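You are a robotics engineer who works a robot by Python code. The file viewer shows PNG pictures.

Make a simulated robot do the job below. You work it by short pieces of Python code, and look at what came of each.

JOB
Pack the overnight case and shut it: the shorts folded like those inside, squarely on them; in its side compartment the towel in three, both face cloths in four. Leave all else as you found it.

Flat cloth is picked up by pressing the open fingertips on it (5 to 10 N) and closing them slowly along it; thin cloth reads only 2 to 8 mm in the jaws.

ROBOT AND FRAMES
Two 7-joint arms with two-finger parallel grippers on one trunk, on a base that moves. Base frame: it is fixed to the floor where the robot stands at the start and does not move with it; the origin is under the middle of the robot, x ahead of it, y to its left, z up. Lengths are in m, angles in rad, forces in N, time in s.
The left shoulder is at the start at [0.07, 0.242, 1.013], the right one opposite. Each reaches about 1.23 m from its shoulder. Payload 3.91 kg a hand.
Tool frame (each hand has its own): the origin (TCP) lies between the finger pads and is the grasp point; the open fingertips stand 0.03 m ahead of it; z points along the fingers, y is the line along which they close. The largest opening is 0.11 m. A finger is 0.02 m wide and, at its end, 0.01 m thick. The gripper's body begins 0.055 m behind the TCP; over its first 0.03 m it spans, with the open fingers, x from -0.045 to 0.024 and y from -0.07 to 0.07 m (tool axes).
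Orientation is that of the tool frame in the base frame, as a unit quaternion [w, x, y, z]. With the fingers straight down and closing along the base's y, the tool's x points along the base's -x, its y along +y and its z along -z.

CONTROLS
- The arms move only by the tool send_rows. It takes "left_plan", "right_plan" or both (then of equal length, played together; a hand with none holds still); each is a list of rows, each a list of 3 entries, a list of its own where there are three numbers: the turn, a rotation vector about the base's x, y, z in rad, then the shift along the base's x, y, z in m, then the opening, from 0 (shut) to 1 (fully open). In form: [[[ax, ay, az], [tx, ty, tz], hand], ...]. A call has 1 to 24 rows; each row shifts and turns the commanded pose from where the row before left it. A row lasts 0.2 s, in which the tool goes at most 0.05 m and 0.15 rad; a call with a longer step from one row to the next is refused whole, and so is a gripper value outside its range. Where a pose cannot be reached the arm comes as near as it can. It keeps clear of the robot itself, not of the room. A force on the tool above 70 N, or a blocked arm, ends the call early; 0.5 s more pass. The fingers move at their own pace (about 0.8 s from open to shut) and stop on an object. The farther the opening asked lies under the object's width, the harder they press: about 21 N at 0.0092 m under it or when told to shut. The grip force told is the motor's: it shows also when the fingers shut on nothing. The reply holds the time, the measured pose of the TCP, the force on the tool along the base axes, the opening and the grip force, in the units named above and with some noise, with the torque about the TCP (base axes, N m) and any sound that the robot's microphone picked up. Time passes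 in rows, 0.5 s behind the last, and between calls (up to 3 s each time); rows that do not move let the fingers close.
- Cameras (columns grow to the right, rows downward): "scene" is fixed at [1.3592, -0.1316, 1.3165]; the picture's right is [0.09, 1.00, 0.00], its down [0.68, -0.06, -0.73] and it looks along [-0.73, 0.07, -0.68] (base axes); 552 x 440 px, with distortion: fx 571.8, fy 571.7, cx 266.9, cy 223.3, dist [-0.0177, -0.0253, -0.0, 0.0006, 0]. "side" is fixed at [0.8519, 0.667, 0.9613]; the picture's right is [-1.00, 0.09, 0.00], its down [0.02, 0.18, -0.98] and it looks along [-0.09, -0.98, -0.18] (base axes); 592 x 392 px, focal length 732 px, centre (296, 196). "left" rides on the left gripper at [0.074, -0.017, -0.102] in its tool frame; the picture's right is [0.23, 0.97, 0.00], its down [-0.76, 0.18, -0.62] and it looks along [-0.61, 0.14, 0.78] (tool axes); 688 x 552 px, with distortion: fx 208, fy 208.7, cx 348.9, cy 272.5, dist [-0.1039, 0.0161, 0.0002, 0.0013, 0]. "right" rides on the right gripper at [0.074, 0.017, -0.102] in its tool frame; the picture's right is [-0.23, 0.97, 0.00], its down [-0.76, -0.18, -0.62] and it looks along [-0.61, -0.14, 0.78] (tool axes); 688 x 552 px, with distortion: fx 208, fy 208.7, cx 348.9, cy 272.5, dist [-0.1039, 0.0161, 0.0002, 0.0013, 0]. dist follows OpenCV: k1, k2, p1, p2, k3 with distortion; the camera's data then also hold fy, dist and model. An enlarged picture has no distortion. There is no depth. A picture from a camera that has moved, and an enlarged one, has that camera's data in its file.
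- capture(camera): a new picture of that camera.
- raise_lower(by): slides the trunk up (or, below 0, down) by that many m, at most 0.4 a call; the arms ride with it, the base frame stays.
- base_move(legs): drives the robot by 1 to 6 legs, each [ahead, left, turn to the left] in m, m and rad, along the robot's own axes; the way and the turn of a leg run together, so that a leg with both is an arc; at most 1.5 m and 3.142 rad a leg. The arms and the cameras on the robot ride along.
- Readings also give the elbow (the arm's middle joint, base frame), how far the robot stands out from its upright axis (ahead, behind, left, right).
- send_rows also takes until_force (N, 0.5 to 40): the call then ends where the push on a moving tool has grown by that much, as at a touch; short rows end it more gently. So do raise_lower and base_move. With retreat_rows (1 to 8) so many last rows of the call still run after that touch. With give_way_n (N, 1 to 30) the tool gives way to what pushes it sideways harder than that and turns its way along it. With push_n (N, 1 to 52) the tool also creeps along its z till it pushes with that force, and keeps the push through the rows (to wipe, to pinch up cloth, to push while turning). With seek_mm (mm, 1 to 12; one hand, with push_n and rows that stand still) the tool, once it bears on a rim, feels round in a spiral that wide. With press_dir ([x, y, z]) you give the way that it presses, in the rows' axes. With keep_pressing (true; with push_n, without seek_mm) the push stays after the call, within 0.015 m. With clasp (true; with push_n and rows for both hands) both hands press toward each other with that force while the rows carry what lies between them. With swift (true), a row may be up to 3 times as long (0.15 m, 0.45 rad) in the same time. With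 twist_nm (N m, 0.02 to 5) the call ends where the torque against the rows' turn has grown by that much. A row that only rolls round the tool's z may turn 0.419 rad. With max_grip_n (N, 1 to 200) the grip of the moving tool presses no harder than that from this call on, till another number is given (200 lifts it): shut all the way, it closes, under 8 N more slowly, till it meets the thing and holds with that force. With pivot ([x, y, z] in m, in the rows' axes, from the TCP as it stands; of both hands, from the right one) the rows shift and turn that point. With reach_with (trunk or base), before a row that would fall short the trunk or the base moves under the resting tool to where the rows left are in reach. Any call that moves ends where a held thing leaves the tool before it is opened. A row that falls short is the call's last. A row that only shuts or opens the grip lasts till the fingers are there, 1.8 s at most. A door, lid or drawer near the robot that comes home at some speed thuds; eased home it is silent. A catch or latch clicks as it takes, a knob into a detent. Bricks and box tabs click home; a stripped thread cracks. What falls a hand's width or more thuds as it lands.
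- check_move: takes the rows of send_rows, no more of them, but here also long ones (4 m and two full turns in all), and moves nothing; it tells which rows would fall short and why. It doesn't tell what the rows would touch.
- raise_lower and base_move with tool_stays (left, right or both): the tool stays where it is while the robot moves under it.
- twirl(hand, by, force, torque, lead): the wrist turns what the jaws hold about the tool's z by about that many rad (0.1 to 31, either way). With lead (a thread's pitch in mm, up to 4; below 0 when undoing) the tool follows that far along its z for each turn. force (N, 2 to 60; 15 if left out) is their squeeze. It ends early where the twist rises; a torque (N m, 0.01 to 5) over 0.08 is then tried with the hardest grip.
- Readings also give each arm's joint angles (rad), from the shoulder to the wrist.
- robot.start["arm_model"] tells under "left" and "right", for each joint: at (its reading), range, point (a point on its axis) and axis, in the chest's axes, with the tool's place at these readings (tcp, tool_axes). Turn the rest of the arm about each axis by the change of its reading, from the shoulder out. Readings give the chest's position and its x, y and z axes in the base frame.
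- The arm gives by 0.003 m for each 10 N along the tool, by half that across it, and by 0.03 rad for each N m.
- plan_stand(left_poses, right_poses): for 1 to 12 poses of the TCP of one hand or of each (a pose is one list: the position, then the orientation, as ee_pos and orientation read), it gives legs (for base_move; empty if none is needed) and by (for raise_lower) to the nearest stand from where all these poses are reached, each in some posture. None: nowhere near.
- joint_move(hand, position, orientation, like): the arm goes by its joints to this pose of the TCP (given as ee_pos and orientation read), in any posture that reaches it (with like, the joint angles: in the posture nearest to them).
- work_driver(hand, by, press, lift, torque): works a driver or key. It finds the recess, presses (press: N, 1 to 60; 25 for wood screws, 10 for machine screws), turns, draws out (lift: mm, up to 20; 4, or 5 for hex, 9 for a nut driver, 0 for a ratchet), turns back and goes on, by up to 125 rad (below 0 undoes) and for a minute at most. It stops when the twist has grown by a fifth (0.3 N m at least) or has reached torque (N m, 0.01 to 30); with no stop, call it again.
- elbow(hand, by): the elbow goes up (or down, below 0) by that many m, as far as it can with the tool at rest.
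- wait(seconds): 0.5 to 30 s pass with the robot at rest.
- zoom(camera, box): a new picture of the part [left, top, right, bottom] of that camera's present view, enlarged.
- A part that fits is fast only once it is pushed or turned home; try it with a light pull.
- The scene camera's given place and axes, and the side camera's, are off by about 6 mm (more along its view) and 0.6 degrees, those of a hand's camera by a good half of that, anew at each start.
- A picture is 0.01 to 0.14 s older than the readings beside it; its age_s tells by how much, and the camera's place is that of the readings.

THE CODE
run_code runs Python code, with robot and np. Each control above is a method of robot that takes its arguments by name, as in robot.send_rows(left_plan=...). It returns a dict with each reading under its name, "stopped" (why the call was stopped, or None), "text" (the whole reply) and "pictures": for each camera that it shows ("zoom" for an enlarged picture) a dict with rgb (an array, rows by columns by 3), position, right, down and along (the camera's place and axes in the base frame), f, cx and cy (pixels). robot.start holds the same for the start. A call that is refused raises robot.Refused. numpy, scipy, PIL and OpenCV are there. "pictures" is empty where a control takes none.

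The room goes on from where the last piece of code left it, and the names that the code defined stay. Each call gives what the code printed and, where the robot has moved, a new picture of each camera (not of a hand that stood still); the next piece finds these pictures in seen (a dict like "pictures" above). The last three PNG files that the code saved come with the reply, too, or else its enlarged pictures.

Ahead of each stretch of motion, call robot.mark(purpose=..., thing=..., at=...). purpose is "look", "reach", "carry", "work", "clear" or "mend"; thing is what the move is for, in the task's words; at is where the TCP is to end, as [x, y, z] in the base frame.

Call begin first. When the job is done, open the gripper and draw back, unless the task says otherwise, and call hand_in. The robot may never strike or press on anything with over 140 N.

Request:
begin()

```text
The code runs in /workdir/runs/start0.
clock: 0.0
left_ee_pos: [0.7958, 0.2095, 0.8409]
left_orientation: [0.0, 0.0, 1.0, 0.001]
left_contact_force: [0.0, 0.0, 0.0]
left_torque: [0.0, 0.0, 0.0]
left_width: 0.1101
left_grip_force: 0.1
left_joint angles: [1.321, 0.754, -1.185, 1.766, -1.717, 1.806, -2.183]
left_elbow: [0.478, 0.588, 0.924]
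right_ee_pos: [0.6178, -0.3936, 0.8288]
right_orientation: [0.0, 0.0, 1.0, 0.0]
right_contact_force: [0.0, 0.0, 0.0]
right_torque: [0.0, 0.0, 0.0]
right_width: 0.1101
right_grip_force: 0.1
right_joint angles: [1.185, 1.253, -1.103, 2.154, -1.621, 1.714, -2.274]
right_elbow: [0.262, -0.746, 0.953]
trunk travel left (down, up): [-0.458, 0.482]
robot x, y, heading: [-0.0022, 0.0044, -0.001]
stands out: [0.86, 0.27, 0.68, 0.84]
chest position: [0.0088, -0.0014, 1.0127]
chest axes: [[1.0, -0.0001, -0.0087], [0.0001, 1.0, 0.0014], [0.0087, -0.0014, 1.0]]
at 0 s; pictures: scene, right, left, side
```

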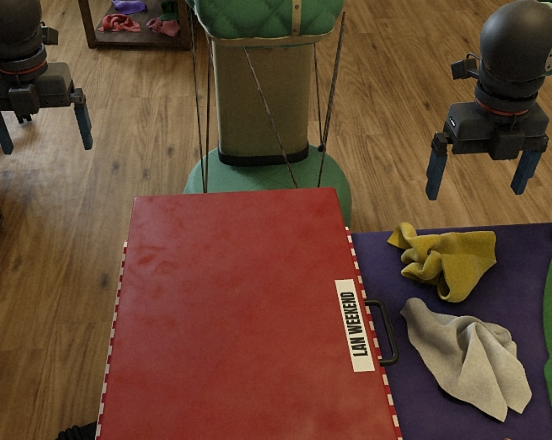

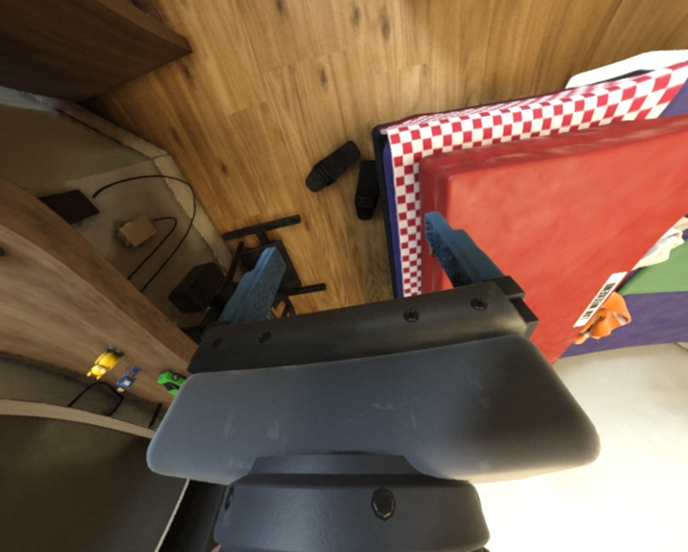

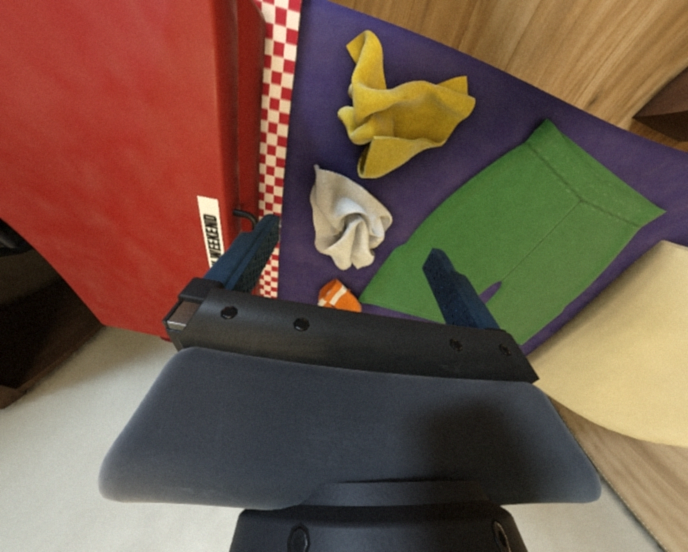

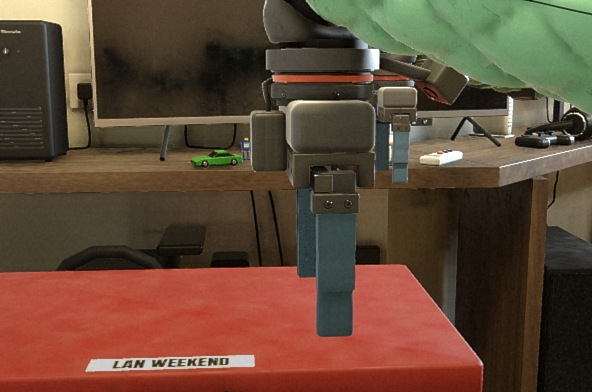

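```python
import json
print(robot.start.keys())
for k,v in robot.start['pictures'].items():
    print(k,{a:(b if a!='rgb' else b.shape) for a,b in v.items()})
print(robot.start['arm_model'])
print(robot.start['text'])
print([m for m in dir(robot) if not m.startswith('_')])
from PIL import Image
for k,v in robot.start['pictures'].items():
    Image.fromarray(v['rgb']).resize((v['rgb'].shape[1]*2,v['rgb'].shape[0]*2),Image.LANCZOS).save(f'{k}0.png')
```

```text
dict_keys(['stopped', 'text', 'clock', 'left_ee_pos', 'left_orientation', 'left_contact_force', 'left_torque', 'left_width', 'left_grip_force', 'left_joint angles', 'left_elbow', 'right_ee_pos', 'right_orientation', 'right_contact_force', 'right_torque', 'right_width', 'right_grip_force', 'right_joint angles', 'right_elbow', 'trunk travel left (down, up)', 'robot x, y, heading', 'stands out', 'chest position', 'chest axes', 'pictures', 'arm_model'])
scene {'position': array([ 1.3592, -0.1316,  1.3165]), 'right': array([0.0894, 0.996 , 0.    ]), 'down': array([ 0.678 , -0.0608, -0.7326]), 'along': array([-0.7296,  0.0655, -0.6807]), 'f': 571.8, 'cx': 266.9, 'cy': 223.3, 'fy': 571.7, 'dist': array([-0.0177, -0.0253, -0.    ,  0.0006,  0.    ]), 'model': 'radial', 'age_s': 0.057, 'rgb': (440, 552, 3)}
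right {'position': array([ 0.5441, -0.3773,  0.931 ]), 'right': array([ 2.255e-01,  9.743e-01, -8.000e-04]), 'down': array([ 0.7628, -0.1761,  0.6222]), 'along': array([ 0.606 , -0.1409, -0.7829]), 'f': 208.0, 'cx': 348.9, 'cy': 272.5, 'fy': 208.7, 'dist': array([-0.1039,  0.0161,  0.0002,  0.0013,  0.    ]), 'model': 'radial', 'age_s': 0.022, 'rgb': (552, 688, 3)}
left {'position': array([0.7226, 0.1927, 0.9433]), 'right': array([-2.282e-01,  9.737e-01,  7.000e-04]), 'down': array([0.7621, 0.1782, 0.6226]), 'along': array([ 0.606 ,  0.1426, -0.7826]), 'f': 208.0, 'cx': 348.9, 'cy': 272.5, 'fy': 208.7, 'dist': array([-0.1039,  0.0161,  0.0002,  0.0013,  0.    ]), 'model': 'radial', 'age_s': 0.051, 'rgb': (552, 688, 3)}
side {'position': array([0.8519, 0.667 , 0.9613]), 'right': array([-0.996 ,  0.0889,  0.    ]), 'down': array([ 0.0164,  0.1839, -0.9828]), 'along': array([-0.0873, -0.9789, -0.1846]), 'f': 731.5, 'cx': 296.0, 'cy': 196.0, 'age_s': 0.095, 'rgb': (392, 592, 3)}
{'left': {'at': [1.32156, 0.75468, -1.18525, 1.76697, -1.7181, 1.80711, -2.18288], 'range': [[-1.15192, 2.96706], [-0.40143, 2.56563], [-2.56563, 2.56563], [0.03491, 2.51327], [-2.86234, 2.86234], [-2.00713, 2.00713], [-3.00197, 3.00197]], 'point': [[0.0611, 0.1573, 0.0011], [0.0611, 0.2439, 0.0009], [0.1759, 0.355, -0.0274], [0.47, 0.5892, -0.0854], [0.5895, 0.4822, -0.0511], [0.7777, 0.2122, 0.032], [0.7787, 0.2121, -0.023]], 'axis': [[0.0, -1.0, 0.0014], [0.2381, 0.0014, 0.9712], [-0.7076, -0.6847, 0.1745], [0.0295, -0.2753, -0.9609], [-0.5546, 0.7953, -0.2449], [0.8183, 0.5747, 0.0132], [-0.0172, 0.0015, 0.9999]], 'slides': [False, False, False, False, False, False, False], 'tcp': [0.781, 0.2119, -0.1579], 'tool_axes': [[-0.9999, 0.0, -0.0172], [0.0, 1.0, -0.0015], [0.0172, -0.0015, -0.9999]]}, 'right':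 {'at': [1.18455, 1.2528, -1.10235, 2.15374, -1.62193, 1.71461, -2.27329], 'range': [[-1.15192, 2.96706], [-0.40143, 2.56563], [-2.56563, 2.56563], [0.03491, 2.51327], [-2.86234, 2.86234], [-2.00713, 2.00713], [-3.00197, 3.00197]], 'point': [[0.0611, -0.1544, 0.0015], [0.0611, -0.2411, 0.0016], [0.1083, -0.3952, -0.0169], [0.2538, -0.7445, -0.056], [0.384, -0.6474, -0.0331], [0.6001, -0.3908, 0.0185], [0.601, -0.3909, -0.0365]], 'axis': [[0.0, -1.0, 0.0014], [-0.3686, -0.0013, -0.9296], [0.2907, -0.95, -0.1139], [-0.0698, -0.1398, 0.9877], [0.6366, 0.7561, 0.152], [-0.7635, 0.6457, -0.0143], [0.0166, -0.0025, -0.9999]], 'slides': [False, False, False, False, False, False, False], 'tcp': [0.6032, -0.3912, -0.1715], 'tool_axes': [[-0.9999, -0.0006, -0.0166], [-0.0006, 1.0, -0.0025], [0.0166, -0.0025, -0.9999]]}}
clock: 0.0
left_ee_pos: [0.7958, 0.2095, 0.8409]
left_orientation: [0.0, 0.0, 1.0, 0.001]
left_contact_force: [0.0, 0.0, 0.0]
left_torque: [0.0, 0.0, 0.0]
left_width: 0.1101
left_grip_force: 0.1
left_joint angles: [1.321, 0.754, -1.185, 1.766, -1.717, 1.806, -2.183]
left_elbow: [0.478, 0.588, 0.924]
right_ee_pos: [0.6178, -0.3936, 0.8288]
right_orientation: [0.0, 0.0, 1.0, 0.0]
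right_contact_force: [0.0, 0.0, 0.0]
right_torque: [0.0, 0.0, 0.0]
right_width: 0.1101
right_grip_force: 0.1
right_joint angles: [1.185, 1.253, -1.103, 2.154, -1.621, 1.714, -2.274]
right_elbow: [0.262, -0.746, 0.953]
trunk travel left (down, up): [-0.458, 0.482]
robot x, y, heading: [-0.0022, 0.0044, -0.001]
stands out: [0.86, 0.27, 0.68, 0.84]
chest position: [0.0088, -0.0014, 1.0127]
chest axes: [[1.0, -0.0001, -0.0087], [0.0001, 1.0, 0.0014], [0.0087, -0.0014, 1.0]]
['Refused', 'start']
at 0 s; pictures: right0.png, left0.png, side0.png
```

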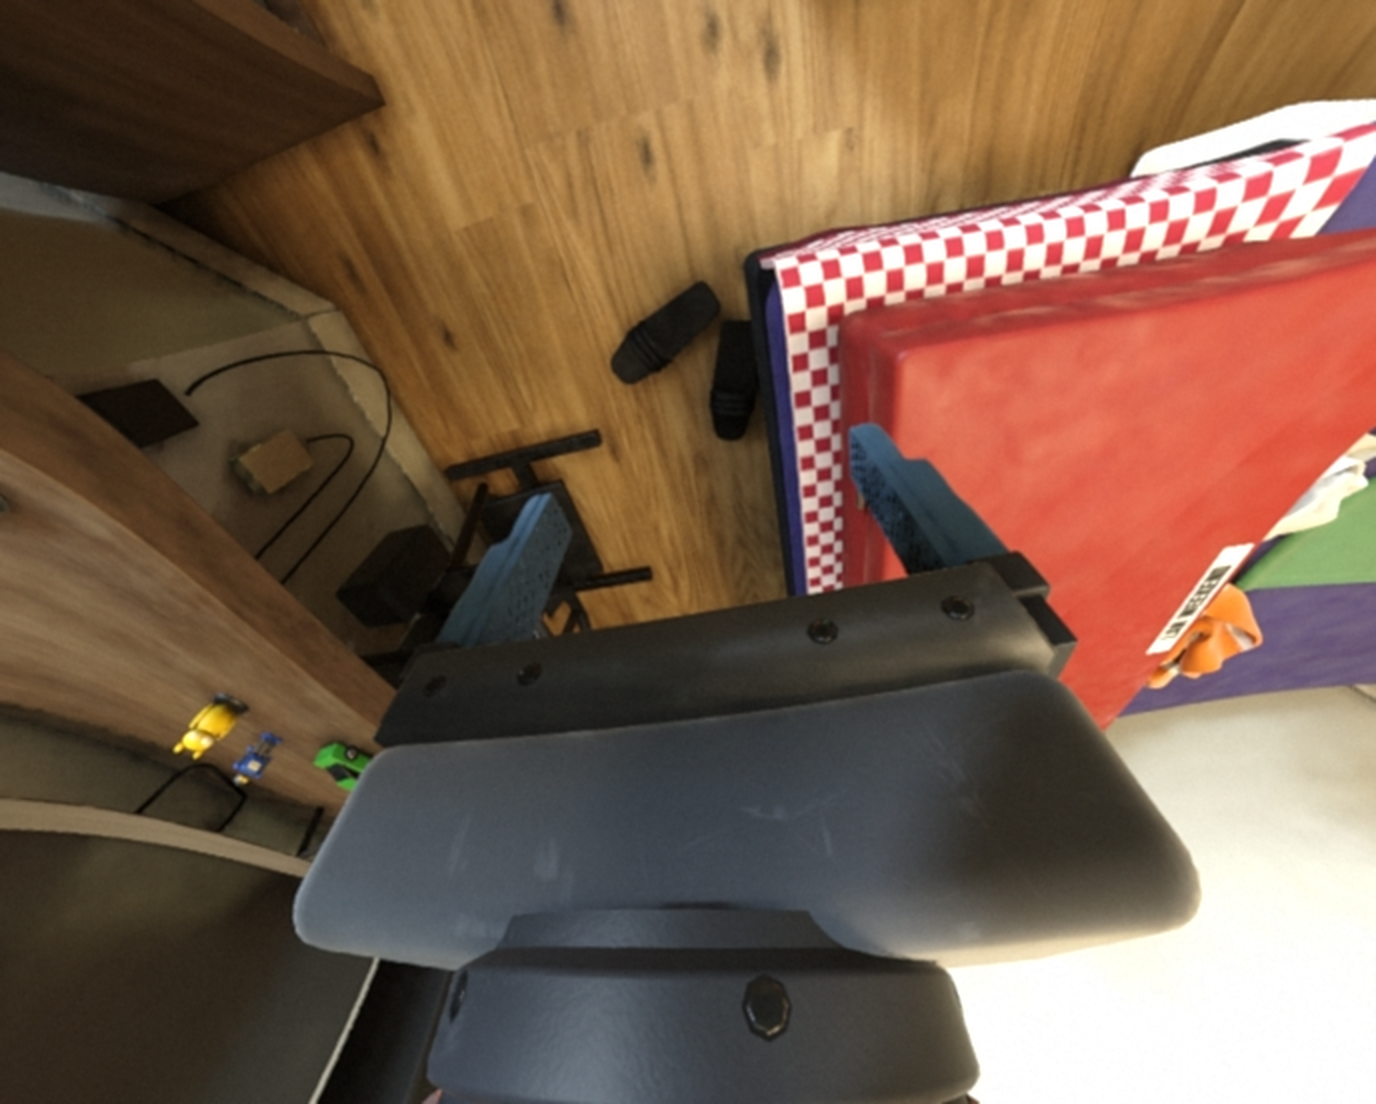

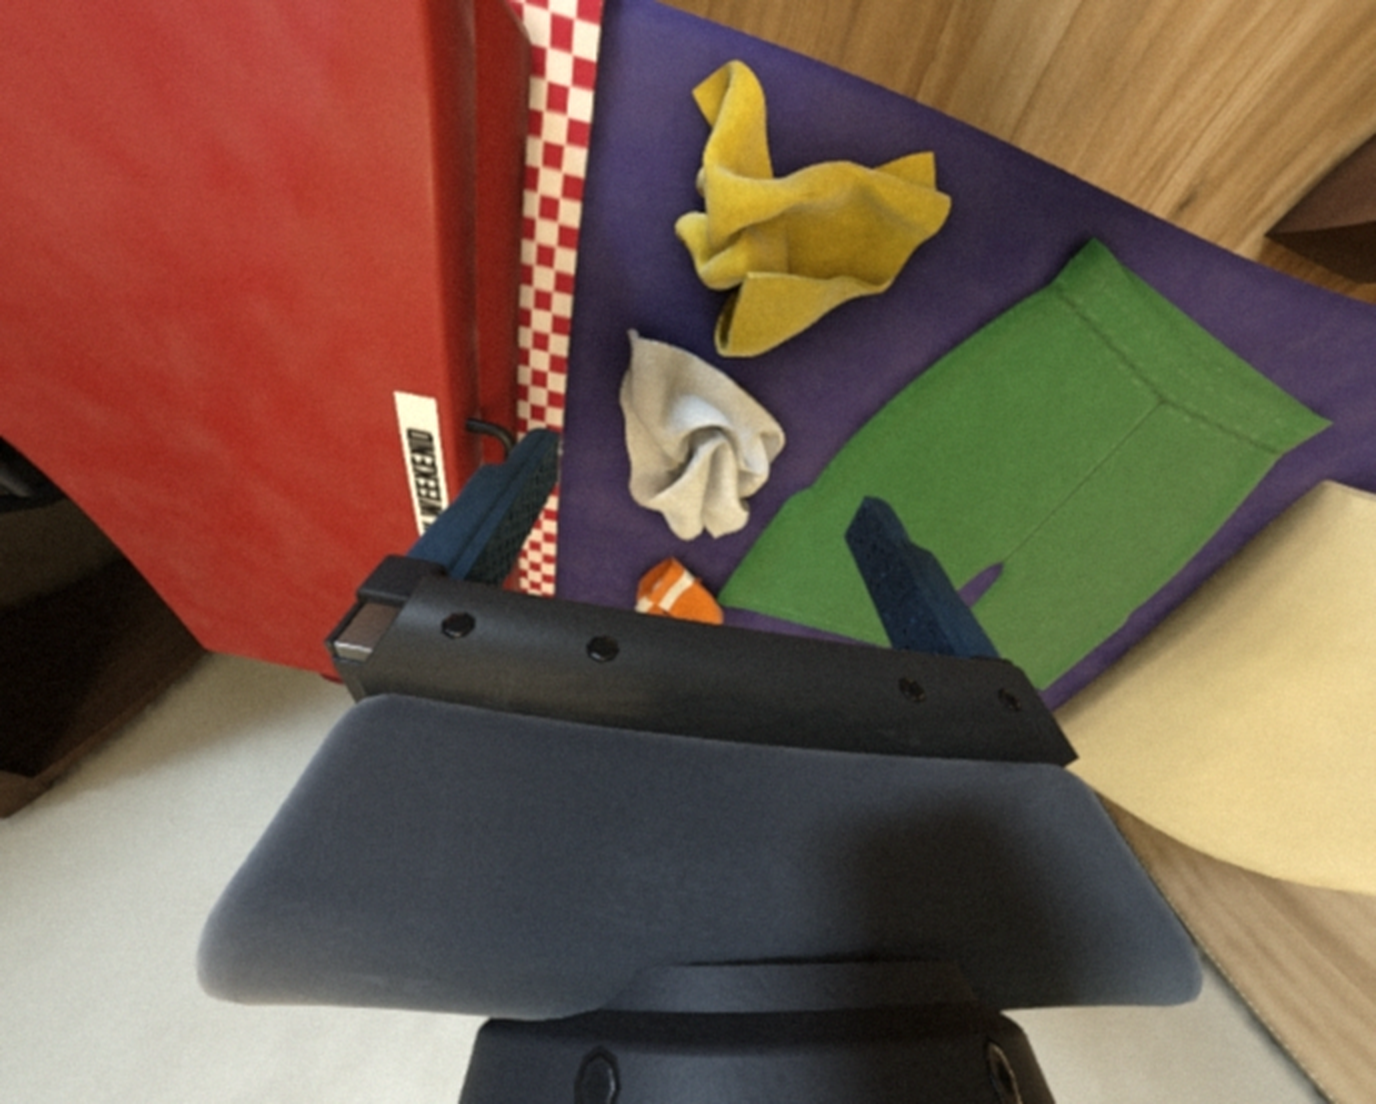

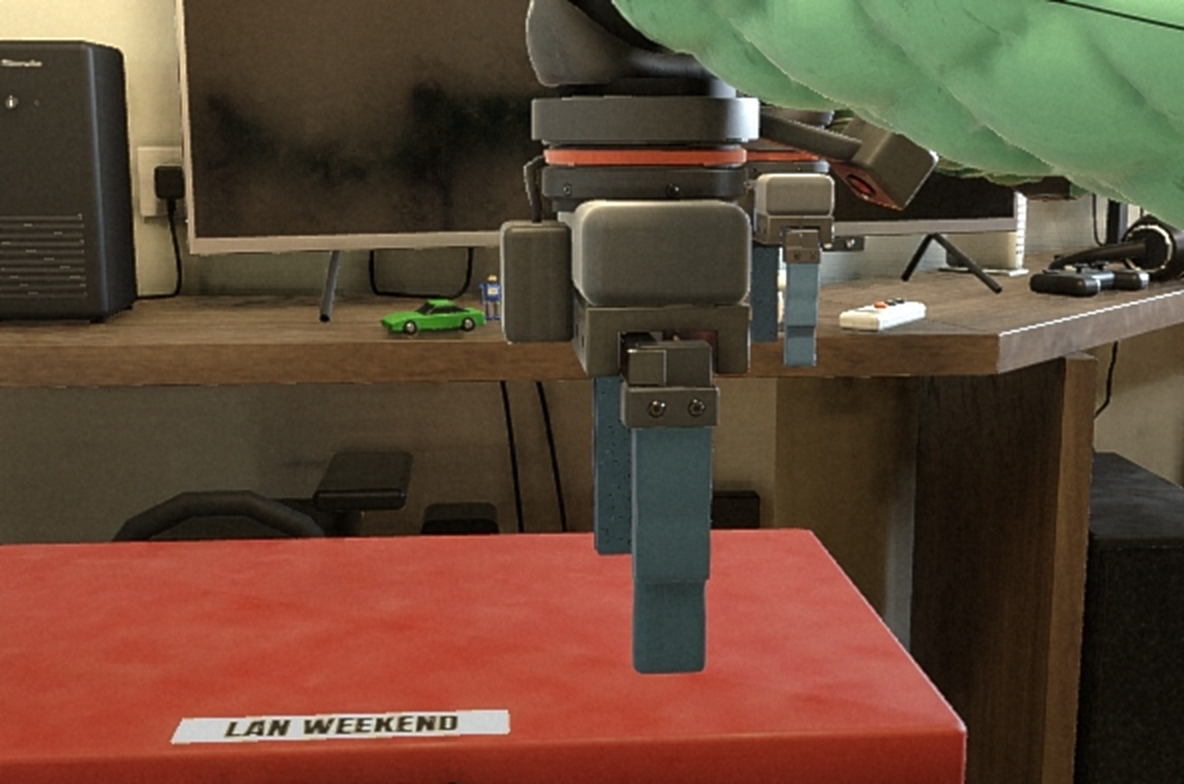

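```python
import cv2
from scipy.spatial.transform import Rotation as Rot
np.set_printoptions(precision=4,suppress=True,linewidth=160)
def KD(p):
    K=np.array([[p['f'],0,p['cx']],[0,p.get('fy',p['f']),p['cy']],[0,0,1.]])
    D=np.array(p.get('dist',np.zeros(5)),float) if p.get('dist',None) is not None else np.zeros(5)
    return K,D
def Rcam(p): return np.array([p['right'],p['down'],p['along']],float)
def ray(p,u,v):
    K,D=KD(p)
    n=cv2.undistortPointsIter(np.array([[[u,v]]],float),K,D,None,None,(cv2.TERM_CRITERIA_COUNT|cv2.TERM_CRITERIA_EPS,100,1e-9))[0,0]
    d=Rcam(p).T@np.array([n[0],n[1],1.]); return np.array(p['position'],float),d/np.linalg.norm(d)
def onz(p,u,v,z):
    o,d=ray(p,u,v); return o+d*(z-o[2])/d[2]
def onax(p,u,v,ax,val):
    o,d=ray(p,u,v); return o+d*(val-o[ax])/d[ax]
def proj(p,X):
    X=np.atleast_2d(np.array(X,float)); K,D=KD(p)
    c=(X-np.array(p['position']))@Rcam(p).T
    x=c[:,0]/c[:,2]; y=c[:,1]/c[:,2]; r2=x*x+y*y
    k1,k2,p1,p2,k3=D
    rad=1+k1*r2+k2*r2*r2+k3*r2**3
    xd=x*rad+2*p1*x*y+p2*(r2+2*x*x); yd=y*rad+p1*(r2+2*y*y)+2*p2*x*y
    uv=np.stack([K[0,0]*xd+K[0,2],K[1,1]*yd+K[1,2]],1)
    uv[c[:,2]<=0]=-1e4
    return uv
def tri(*obs):
    A=np.zeros((3,3));b=np.zeros(3);rs=[]
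    for p,u,v in obs:
        o,d=ray(p,u,v);M=np.eye(3)-np.outer(d,d);A+=M;b+=M@o;rs.append((o,M))
    X=np.linalg.solve(A,b)
    return X,[round(float(np.linalg.norm(M@(X-o))),4) for o,M in rs]
def ortho(p,z,xr,yr,res=0.001,name=None,grid=0.05,marks=None):
    # picture seen from above: x up (ahead), y to the left
    xs=np.arange(xr[1],xr[0],-res); ys=np.arange(yr[1],yr[0],-res)
    XX,YY=np.meshgrid(xs,ys,indexing='ij')
    P=np.stack([XX.ravel(),YY.ravel(),np.full(XX.size,z)],1)
    uv=proj(p,P).astype(np.float32)
    im=cv2.remap(p['rgb'],uv[:,0].reshape(XX.shape),uv[:,1].reshape(XX.shape),cv2.INTER_CUBIC)
    im=np.ascontiguousarray(im)
    if grid:
        ov=im.copy()
        for x in np.arange(np.ceil(xr[0]/grid)*grid,xr[1],grid):
            r=int(round((xr[1]-x)/res)); cv2.line(ov,(0,r),(im.shape[1],r),(255,255,255),1)
        for y in np.arange(np.ceil(yr[0]/grid)*grid,yr[1],grid):
            c=int(round((yr[1]-y)/res)); cv2.line(ov,(c,0),(c,im.shape[0]),(255,255,255),1)
        im=cv2.addWeighted(im,0.75,ov,0.25,0)
        for x in np.arange(np.ceil(xr[0]/grid)*grid,xr[1],grid):
            r=int(round((xr[1]-x)/res)); cv2.putText(im,f'{x:.2f}',(2,r-2),cv2.FONT_HERSHEY_SIMPLEX,0.4,(0,255,255),1)
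        for y in np.arange(np.ceil(yr[0]/grid)*grid,yr[1],grid):
            c=int(round((yr[1]-y)/res)); cv2.putText(im,f'{y:.2f}',(c+2,12),cv2.FONT_HERSHEY_SIMPLEX,0.4,(0,255,255),1)
    if marks:
        for m in marks:
            cv2.circle(im,(int(round((yr[1]-m[1])/res)),int(round((xr[1]-m[0])/res))),4,(255,0,255),1)
    if name: Image.fromarray(im).save(name)
    return im
S0=robot.start['pictures']
z1=robot.zoom(camera='scene',box=[320,270,440,390])
print(z1['pictures']['zoom'].keys(), z1['pictures']['zoom']['rgb'].shape)
z2=robot.zoom(camera='left',box=[190,150,330,300])
z3=robot.zoom(camera='scene',box=[370,200,552,440])
Z1,Z2,Z3=[z['pictures']['zoom'] for z in (z1,z2,z3)]
print(z1['text'])
```

```text
dict_keys(['position', 'right', 'down', 'along', 'f', 'cx', 'cy', 'age_s', 'rgb']) (443, 552, 3)
3.67 times; it has an f, cx and cy of its own
at 0 s; pictures: 002_zoom.png, 003_zoom.png, 004_zoom.png
```

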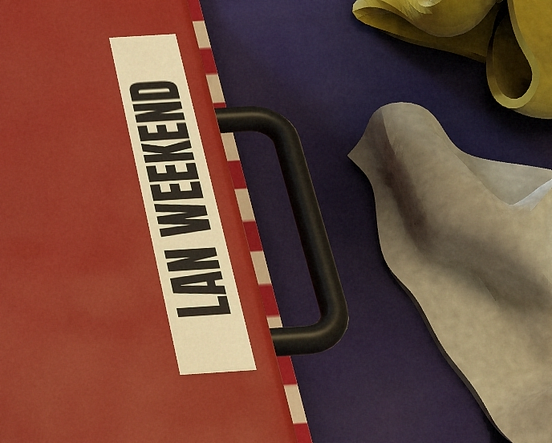

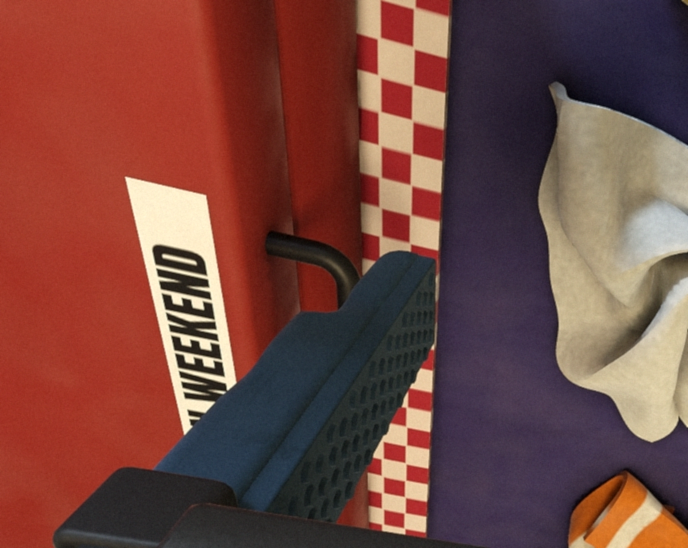

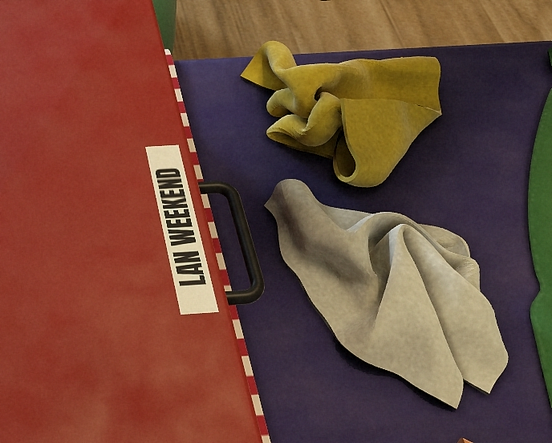

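```python
sc,lf,rt,sd=S0['scene'],S0['left'],S0['right'],S0['side']
print('label near-left',tri((Z1,110,38),(Z2,125,177),(sd,254,355)))
print('label near-right',tri((Z1,176,34),(Z2,206,195),(sd,255,366)))
print('label far-left',tri((Z1,179,375),(sd,90,360),(rt,1148/2+0,650/2)))
print('label far-right',tri((Z1,256,370),(sd,86,372)))
print('white corner',tri((Z1,348,155),(Z2,553,84)))
print('yellow corner',tri((Z3,240,76),(lf,347,46)))
print('yellow corner2',tri((Z3,438,57),(lf,466.5,76.5)))
print('handle',tri((Z1,255,119),(Z2,305,251)))
print('handle bend',tri((Z1,284,133),(Z2,342,270)))
print('lid corner near right',tri((sc,136,197),(rt,449,177),(sd,405,265)))
print('lid corner near left',tri((sc,334,188),(sd,481,364)))
```

```text
label near-left (array([0.833 , 0.0205, 0.6944]), [0.0106, 0.0076, 0.0054])
label near-right (array([0.833 , 0.047 , 0.6947]), [0.0105, 0.0078, 0.0051])
label far-left (array([0.9784, 0.0166, 0.6917]), [0.0068, 0.0072, 0.0025])
label far-right (array([0.9785, 0.0411, 0.6903]), [0.006, 0.006])
white corner (array([0.7983, 0.1459, 0.5727]), [0.0091, 0.0091])
yellow corner (array([0.6383, 0.1631, 0.5738]), [0.0095, 0.0095])
yellow corner2 (array([0.6385, 0.3436, 0.5899]), [0.01, 0.01])
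handle (array([0.8586, 0.0721, 0.6799]), [0.0055, 0.0055])
handle bend (array([0.8646, 0.0837, 0.6771]), [0.0067, 0.0067])
lid corner near right (array([ 0.6175, -0.2822,  0.6921]), [0.0082, 0.0045, 0.0081])
lid corner near left (array([0.6212, 0.0508, 0.6906]), [0.0074, 0.0074])
at 0 s; pictures: none, as the robot has not moved
```

```python
a=ortho(lf,0.572,(0.5,1.5),(-0.1,1.1),0.0012,'o_left.png',grid=0.1)
b=ortho(sc,0.572,(0.5,1.2),(-0.5,0.5),0.001,'o_scene.png',grid=0.1)
c=ortho(rt,0.572,(0.4,1.6),(-0.8,0.8),0.0015,'o_right.png',grid=0.1)
```

```text
at 0 s; pictures: o_left.png, o_scene.png, o_right.png
```

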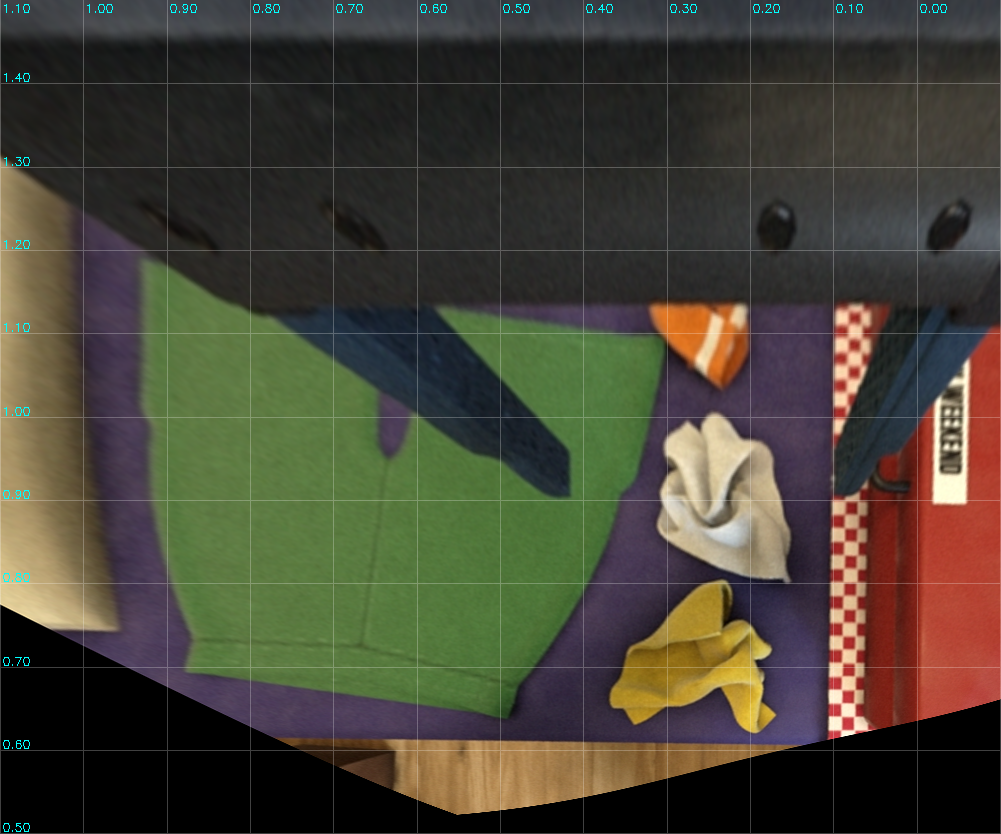

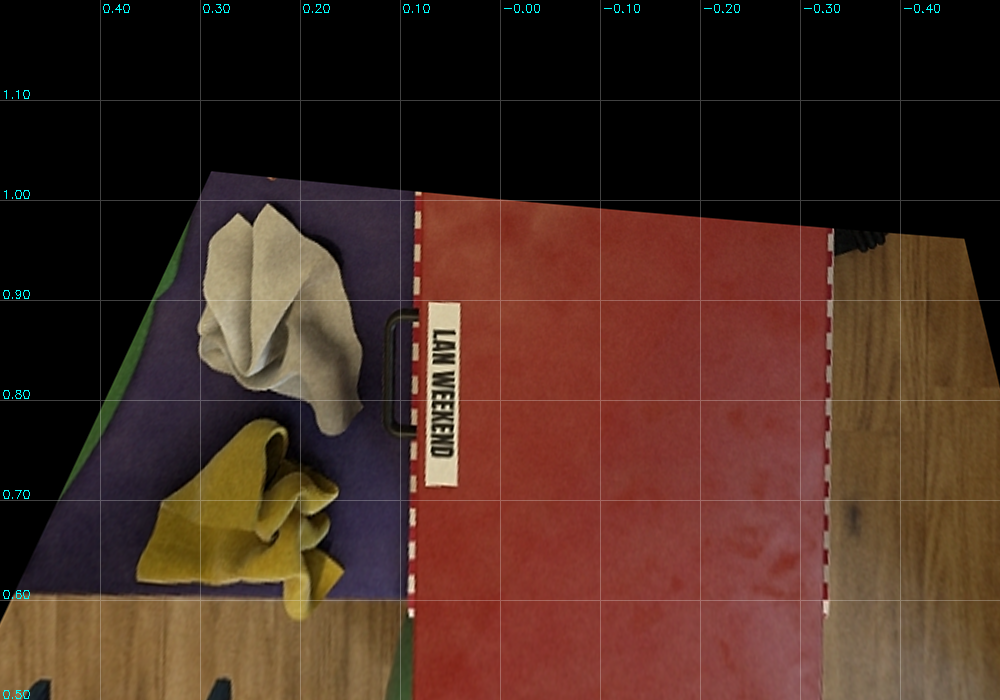

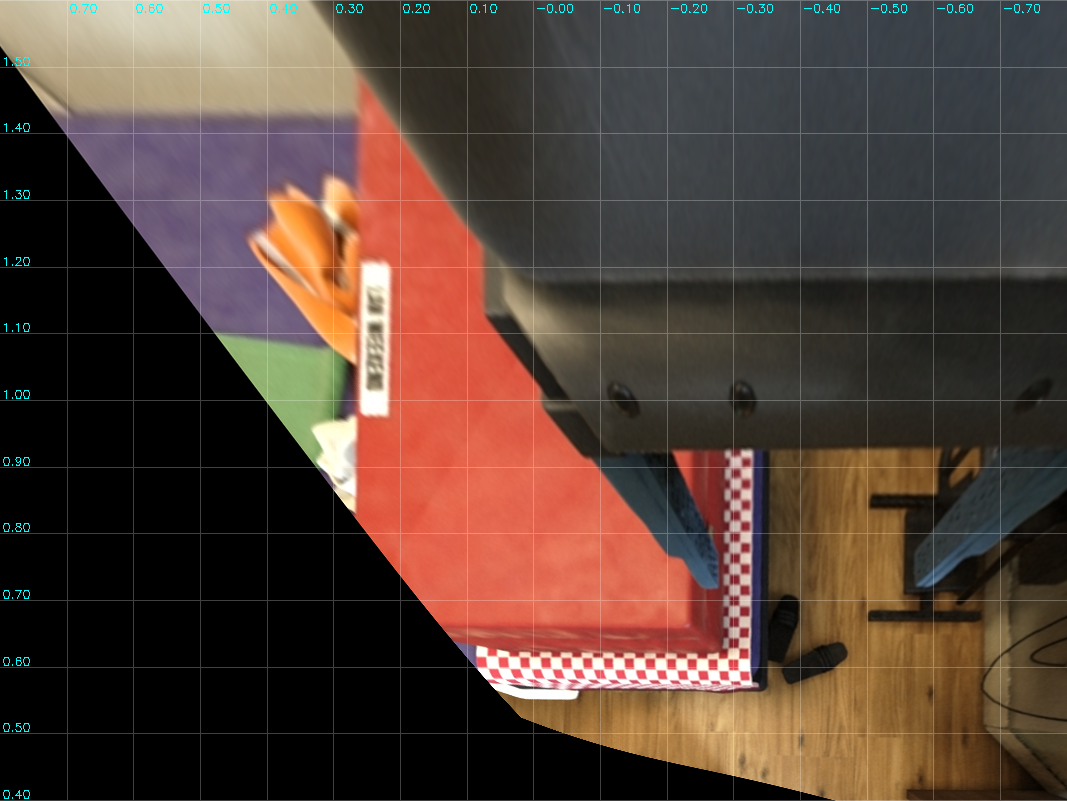

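```python
def zoom(cam,box):
    return robot.zoom(camera=cam,box=[int(round(b)) for b in box])['pictures']['zoom']
Z4=zoom('right',[370,110,520,300])
Z5=zoom('right',[540,20,688,140])
Z6=zoom('right',[550,200,688,370])
for z in (0,0.1,0.2,0.3): print(z,onz(rt,568,85,z),onz(rt,650,50,z))
```

```text
0 [0.5898 0.4355 0.    ] [0.5656 0.6481 0.    ]
0.1 [0.5849 0.3482 0.1   ] [0.5633 0.538  0.1   ]
0.2 [0.58   0.2609 0.2   ] [0.561  0.4278 0.2   ]
0.3 [0.5751 0.1736 0.3   ] [0.5587 0.3177 0.3   ]
at 0 s; pictures: 005_zoom.png, 006_zoom.png, 007_zoom.png
```

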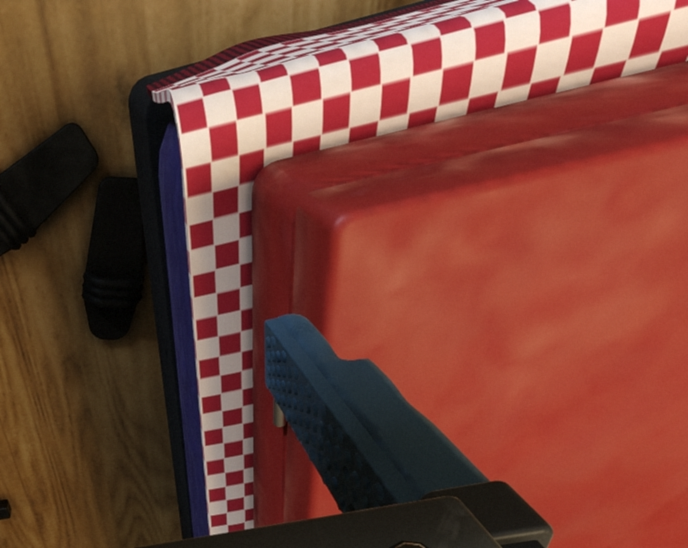

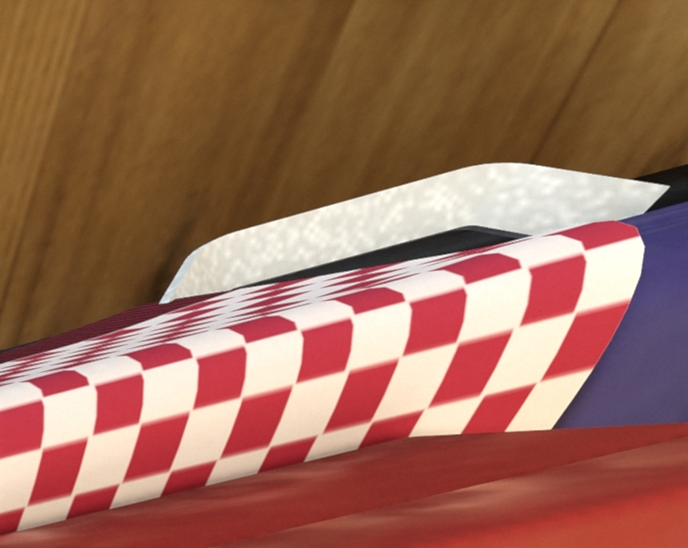

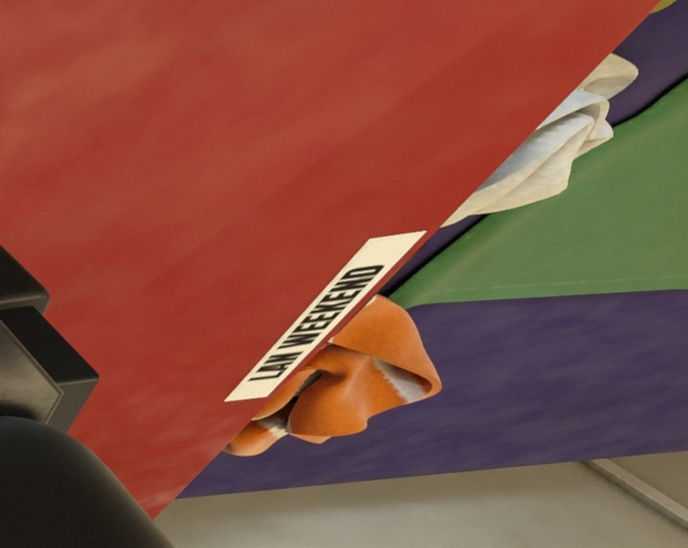

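```python
def q2R(q): return Rot.from_quat([q[1],q[2],q[3],q[0]]).as_matrix()
def R2q(R):
    q=Rot.from_matrix(R).as_quat(); return [float(q[3]),float(q[0]),float(q[1]),float(q[2])]
ST=dict(robot.start)
def pose(h,st=None):
    st=st or ST
    return np.array(st[h+'_ee_pos'],float),q2R(st[h+'_orientation'])
def tips(h,st=None):
    st=st or ST
    p,R=pose(h,st); w=st[h+'_width']/2
    L=[[x,s*y,0.03] for s in(-1,1) for x in(-.01,.01) for y in(w,w+.01)]
    return p+np.array(L)@R.T
def draw(p,pts,name=None,col=(255,0,255),scale=1):
    im=np.ascontiguousarray(p['rgb'].copy())
    if scale!=1: im=cv2.resize(im,None,fx=scale,fy=scale,interpolation=cv2.INTER_CUBIC)
    for u,v in proj(p,pts):
        if abs(u)<5000 and abs(v)<5000: cv2.circle(im,(int(round((u+.5)*scale-.5)),int(round((v+.5)*scale-.5))),3,col,1)
    if name: Image.fromarray(im).save(name)
    return im
Za=zoom('scene',[415,140,545,215]); Zb=zoom('scene',[0,100,110,170]); Zc=zoom('side',[270,230,390,350]); Zd=zoom('side',[365,140,425,200])
Ze=zoom('left',[240,195,470,290]); Zf=zoom('right',[240,195,470,290])
T=np.vstack([tips('left'),tips('right')])
Image.fromarray(np.hstack([draw(Za,T),draw(Zb,T)])).save('c1.png')
Image.fromarray(np.hstack([draw(Zc,T),draw(Zd,T)])).save('c2.png')
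Image.fromarray(np.hstack([draw(Ze,T),draw(Zf,T)])).save('c3.png')
print('hinge end', onax(Z4,280,426,1,-0.288),'seam',onax(Z4,292,260,1,-0.284),onax(Z4,286,500,1,-0.284))
print('base bottom back',onz(Z4,253,260,0.574),onz(Z4,254,500,0.574), 'near side',onz(Z4,320,151,0.574),onz(Z4,660,72,0.574))
print('front seam',onax(Z2,280,50,1,0.055),onax(Z2,292,200,1,0.055),'front bottom',onz(Z2,357,50,0.574),onz(Z2,361,250,0.574))
```

```text
hinge end [ 0.7565 -0.288   0.648 ] seam [ 0.652 -0.284  0.649] [ 0.8185 -0.284   0.6517]
base bottom back [ 0.6749 -0.284   0.574 ] [ 0.8884 -0.286   0.574 ] near side [ 0.621  -0.2453  0.574 ] [ 0.6241 -0.0697  0.574 ]
front seam [0.8015 0.055  0.6342] [0.8602 0.055  0.6374] front bottom [0.8087 0.0632 0.574 ] [0.9089 0.0609 0.574 ]
at 0 s; pictures: c1.png, c2.png, c3.png
```

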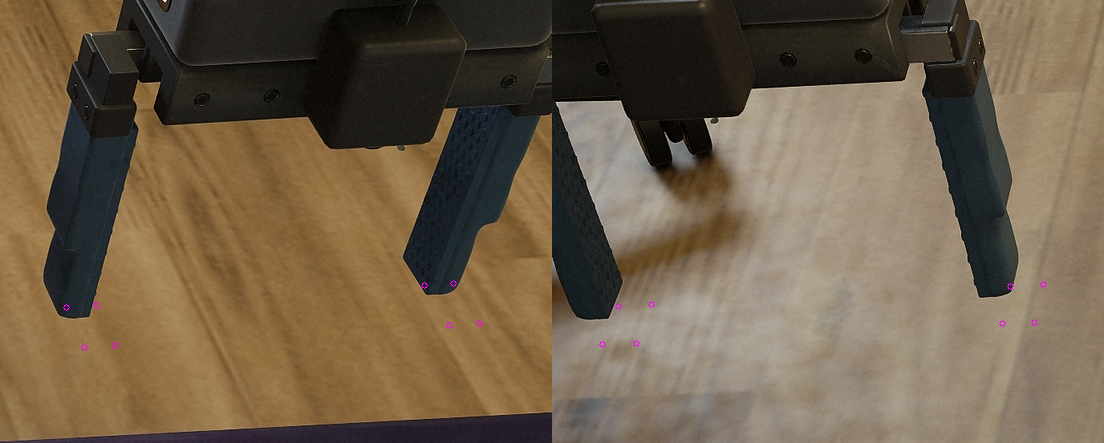

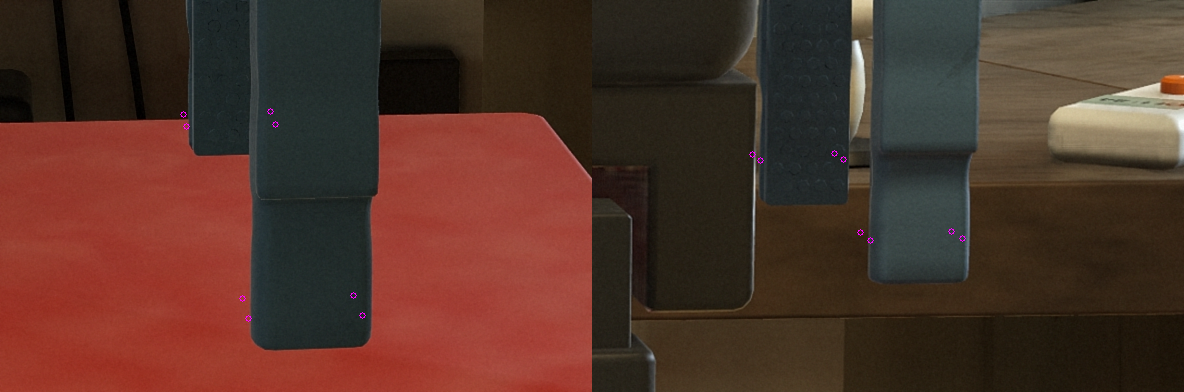

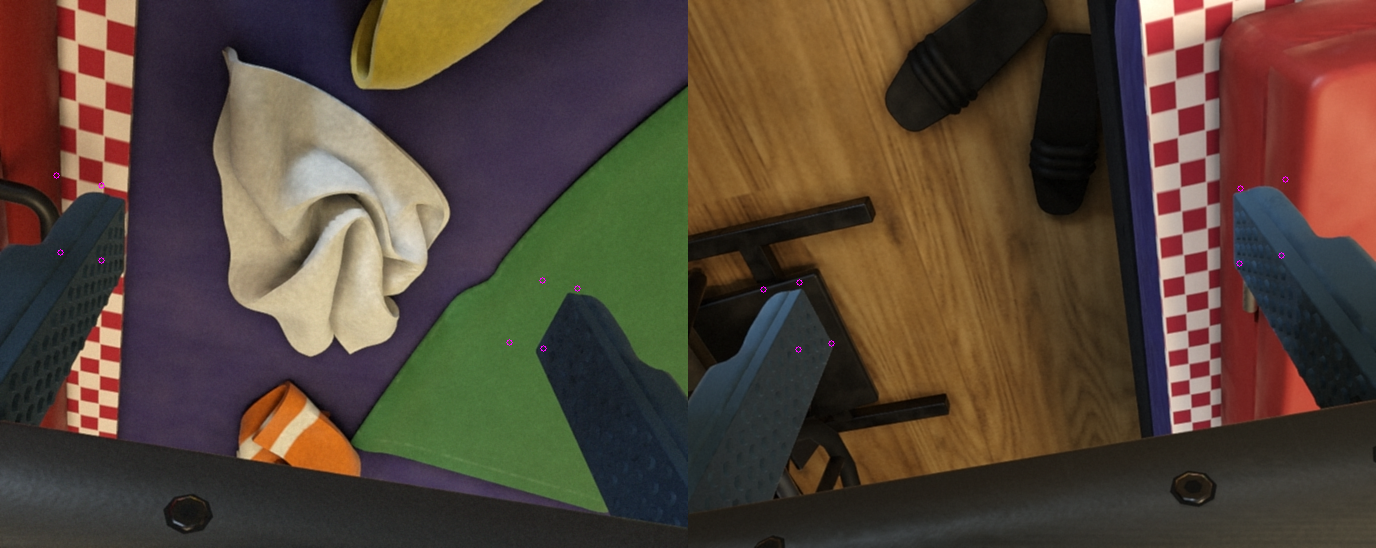

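```python
print(Za['along'],sc['along'],Ze['along'],lf['along'],Ze['f'],Ze['cx'],Ze['cy'])
from scipy.optimize import least_squares
CAMS=['scene','side','left','right']
CORR={c:np.zeros(6) for c in CAMS}
def fix(p,cam,corr=None):
    c=(corr or CORR)[cam]; q=dict(p.get('raw',p)); raw=p.get('raw',p)
    R=Rcam(raw); U,_,Vt=np.linalg.svd(R); R=U@Vt
    R2=Rot.from_rotvec(c[:3]).as_matrix()@R
    q['position']=np.array(raw['position'])+R.T@c[3:]
    q['right'],q['down'],q['along']=R2; q['raw']=raw; q['cam']=cam
    return q
def tp(h,x,y,z=0.03,st=None):
    p,R=pose(h,st); return p+R@np.array([x,y,z])
KN=[]  # known points: (cam,pic,u,v,X,sigma_m)
w=0.055
KN+=[('scene',Za,89,317,tp('left',-.0095,-w),.001),('scene',Za,427,294,tp('left',-.0095,w),.001),('scene',Za,404,257,tp('left',.0095,w),.001)]
KN+=[('scene',Zb,608-552,318,tp('right',-.0095,-w),.001),('scene',Zb,622-552,283,tp('right',.0095,-w),.001),('scene',Zb,978-552,296,tp('right',-.0095,w),.001)]
KN+=[('side',Zc,311,349,tp('left',0,w+.009),.001),('side',Zc,192,155,tp('left',-.0095,-w),.001)]
KN+=[('side',Zd,805-592,204,tp('right',0,-w),.001),('side',Zd,919-592,282,tp('right',0,w+.009),.001)]
KN+=[('left',Ze,125,198,tp('left',.0095,-w),.0007),('left',Ze,568,293,tp('left',.0095,w),.0007),('left',Ze,536,350,tp('left',-.0095,w),.0007)]
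KN+=[('right',Zf,803-688,291,tp('right',.0095,-w),.0007),('right',Zf,832-688,346,tp('right',-.0095,-w),.0007),('right',Zf,1233-688,194,tp('right',.0095,w),.0007),('right',Zf,1236-688,265,tp('right',-.0095,w),.0007)]
Zg=zoom('side',[70,330,280,392])
SH={'lab1':[('scene',Z1,109.5,38),('left',Z2,125,177),('right',Z6,369,238),('side',sd,254,355)],
    'lab2':[('scene',Z1,176,34),('left',Z2,206,195),('right',Z6,426,231),('side',sd,255,366.5)],
    'lab3':[('scene',Z1,179,375),('right',Z6,224,402),('side',sd,90,359.5)],
    'lab4':[('scene',Z1,256,370),('right',Z6,268,397),('side',sd,85.5,372)],
    'wc':[('scene',Z1,348,155),('left',Z2,553,84)],
    'wc2':[('scene',Z3,456,408),('left',Ze,308,356)],
    'wc3':[('scene',Z3,490,393),('left',Ze,350,353)],
    'yc':[('scene',Z3,240,76),('left',lf,346.7,46)],
    'yc2':[('scene',Z3,438,57),('left',lf,466.5,76)],
    'sh':[('left',Ze,352,443),('right',Z6,388,299)],
    }
def resid_ray(p,u,v,X):
    o,d=ray(p,u,v); e=(X-o)-d*np.dot(X-o,d); return e
def calib(verbose=True):
    names=list(SH)
    X0=[tri(*[(fix(p,c),u,v) for c,p,u,v in SH[n]])[0] for n in names]
    x0=np.concatenate([np.concatenate([CORR[c] for c in CAMS])]+X0)
    def f(x):
        corr={c:x[6*i:6*i+6] for i,c in enumerate(CAMS)}; r=[]
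        for c in CAMS:
            k=1 if c in('scene','side') else .6
            r+=list(corr[c][:3]/(0.008*k))+list(corr[c][3:]/(np.array([.005,.005,.009])*k))
        for c,p,u,v,X,s in KN: r+=list(resid_ray(fix(p,c,corr),u,v,X)/s)
        for j,n in enumerate(names):
            X=x[24+3*j:27+3*j]
            for c,p,u,v in SH[n]: r+=list(resid_ray(fix(p,c,corr),u,v,X)/0.0012)
        return np.array(r)
    s=least_squares(f,x0,loss='soft_l1',f_scale=2)
    for i,c in enumerate(CAMS): CORR[c]=s.x[6*i:6*i+6]
    if verbose:
        for c in CAMS: print(c,CORR[c])
        print('known',[round(1000*float(np.linalg.norm(resid_ray(fix(p,c),u,v,X))),1) for c,p,u,v,X,_ in KN])
        for n in names: print(n,tri(*[(fix(p,c),u,v) for c,p,u,v in SH[n]]))
calib()
```

```text
[-0.7296  0.0655 -0.6807] [-0.7296  0.0655 -0.6807] [ 0.606   0.1426 -0.7826] [ 0.606   0.1426 -0.7826] 592.7 325.4 363.7
scene [ 0.0099  0.0113 -0.0041  0.0178  0.0003  0.0029]
side [-0.0067  0.0007 -0.0047 -0.0004 -0.0032 -0.0015]
left [-0.0144  0.0003 -0.0045 -0.0062 -0.0007  0.0013]
right [ 0.0027 -0.0007 -0.0093 -0.0001 -0.0013 -0.0023]
known [0.6, 0.5, 0.5, 0.4, 0.7, 1.4, 0.3, 0.4, 0.2, 0.1, 0.4, 0.5, 0.5, 0.4, 0.2, 0.4, 0.3]
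lab1 (array([0.8351, 0.0208, 0.6965]), [0.0001, 0.0006, 0.0001, 0.0006])
lab2 (array([0.8355, 0.0468, 0.6966]), [0.0002, 0.0007, 0.0007, 0.0004])
lab3 (array([0.9855, 0.0182, 0.6981]), [0.0004, 0.0002, 0.0003])
lab4 (array([0.9853, 0.0445, 0.6978]), [0.0001, 0.0007, 0.0007])
wc (array([0.7995, 0.1454, 0.5619]), [0.0014, 0.0014])
wc2 (array([1.0031, 0.2384, 0.5654]), [0.0005, 0.0005])
wc3 (array([0.9932, 0.27  , 0.5645]), [0.0, 0.0])
yc (array([0.6357, 0.1629, 0.5597]), [0.0014, 0.0014])
yc2 (array([0.6288, 0.3529, 0.5622]), [0.0146, 0.0146])
sh (array([1.0795, 0.2942, 0.5736]), [0.0015, 0.0015])
at 0 s; pictures: 014_zoom.png
```

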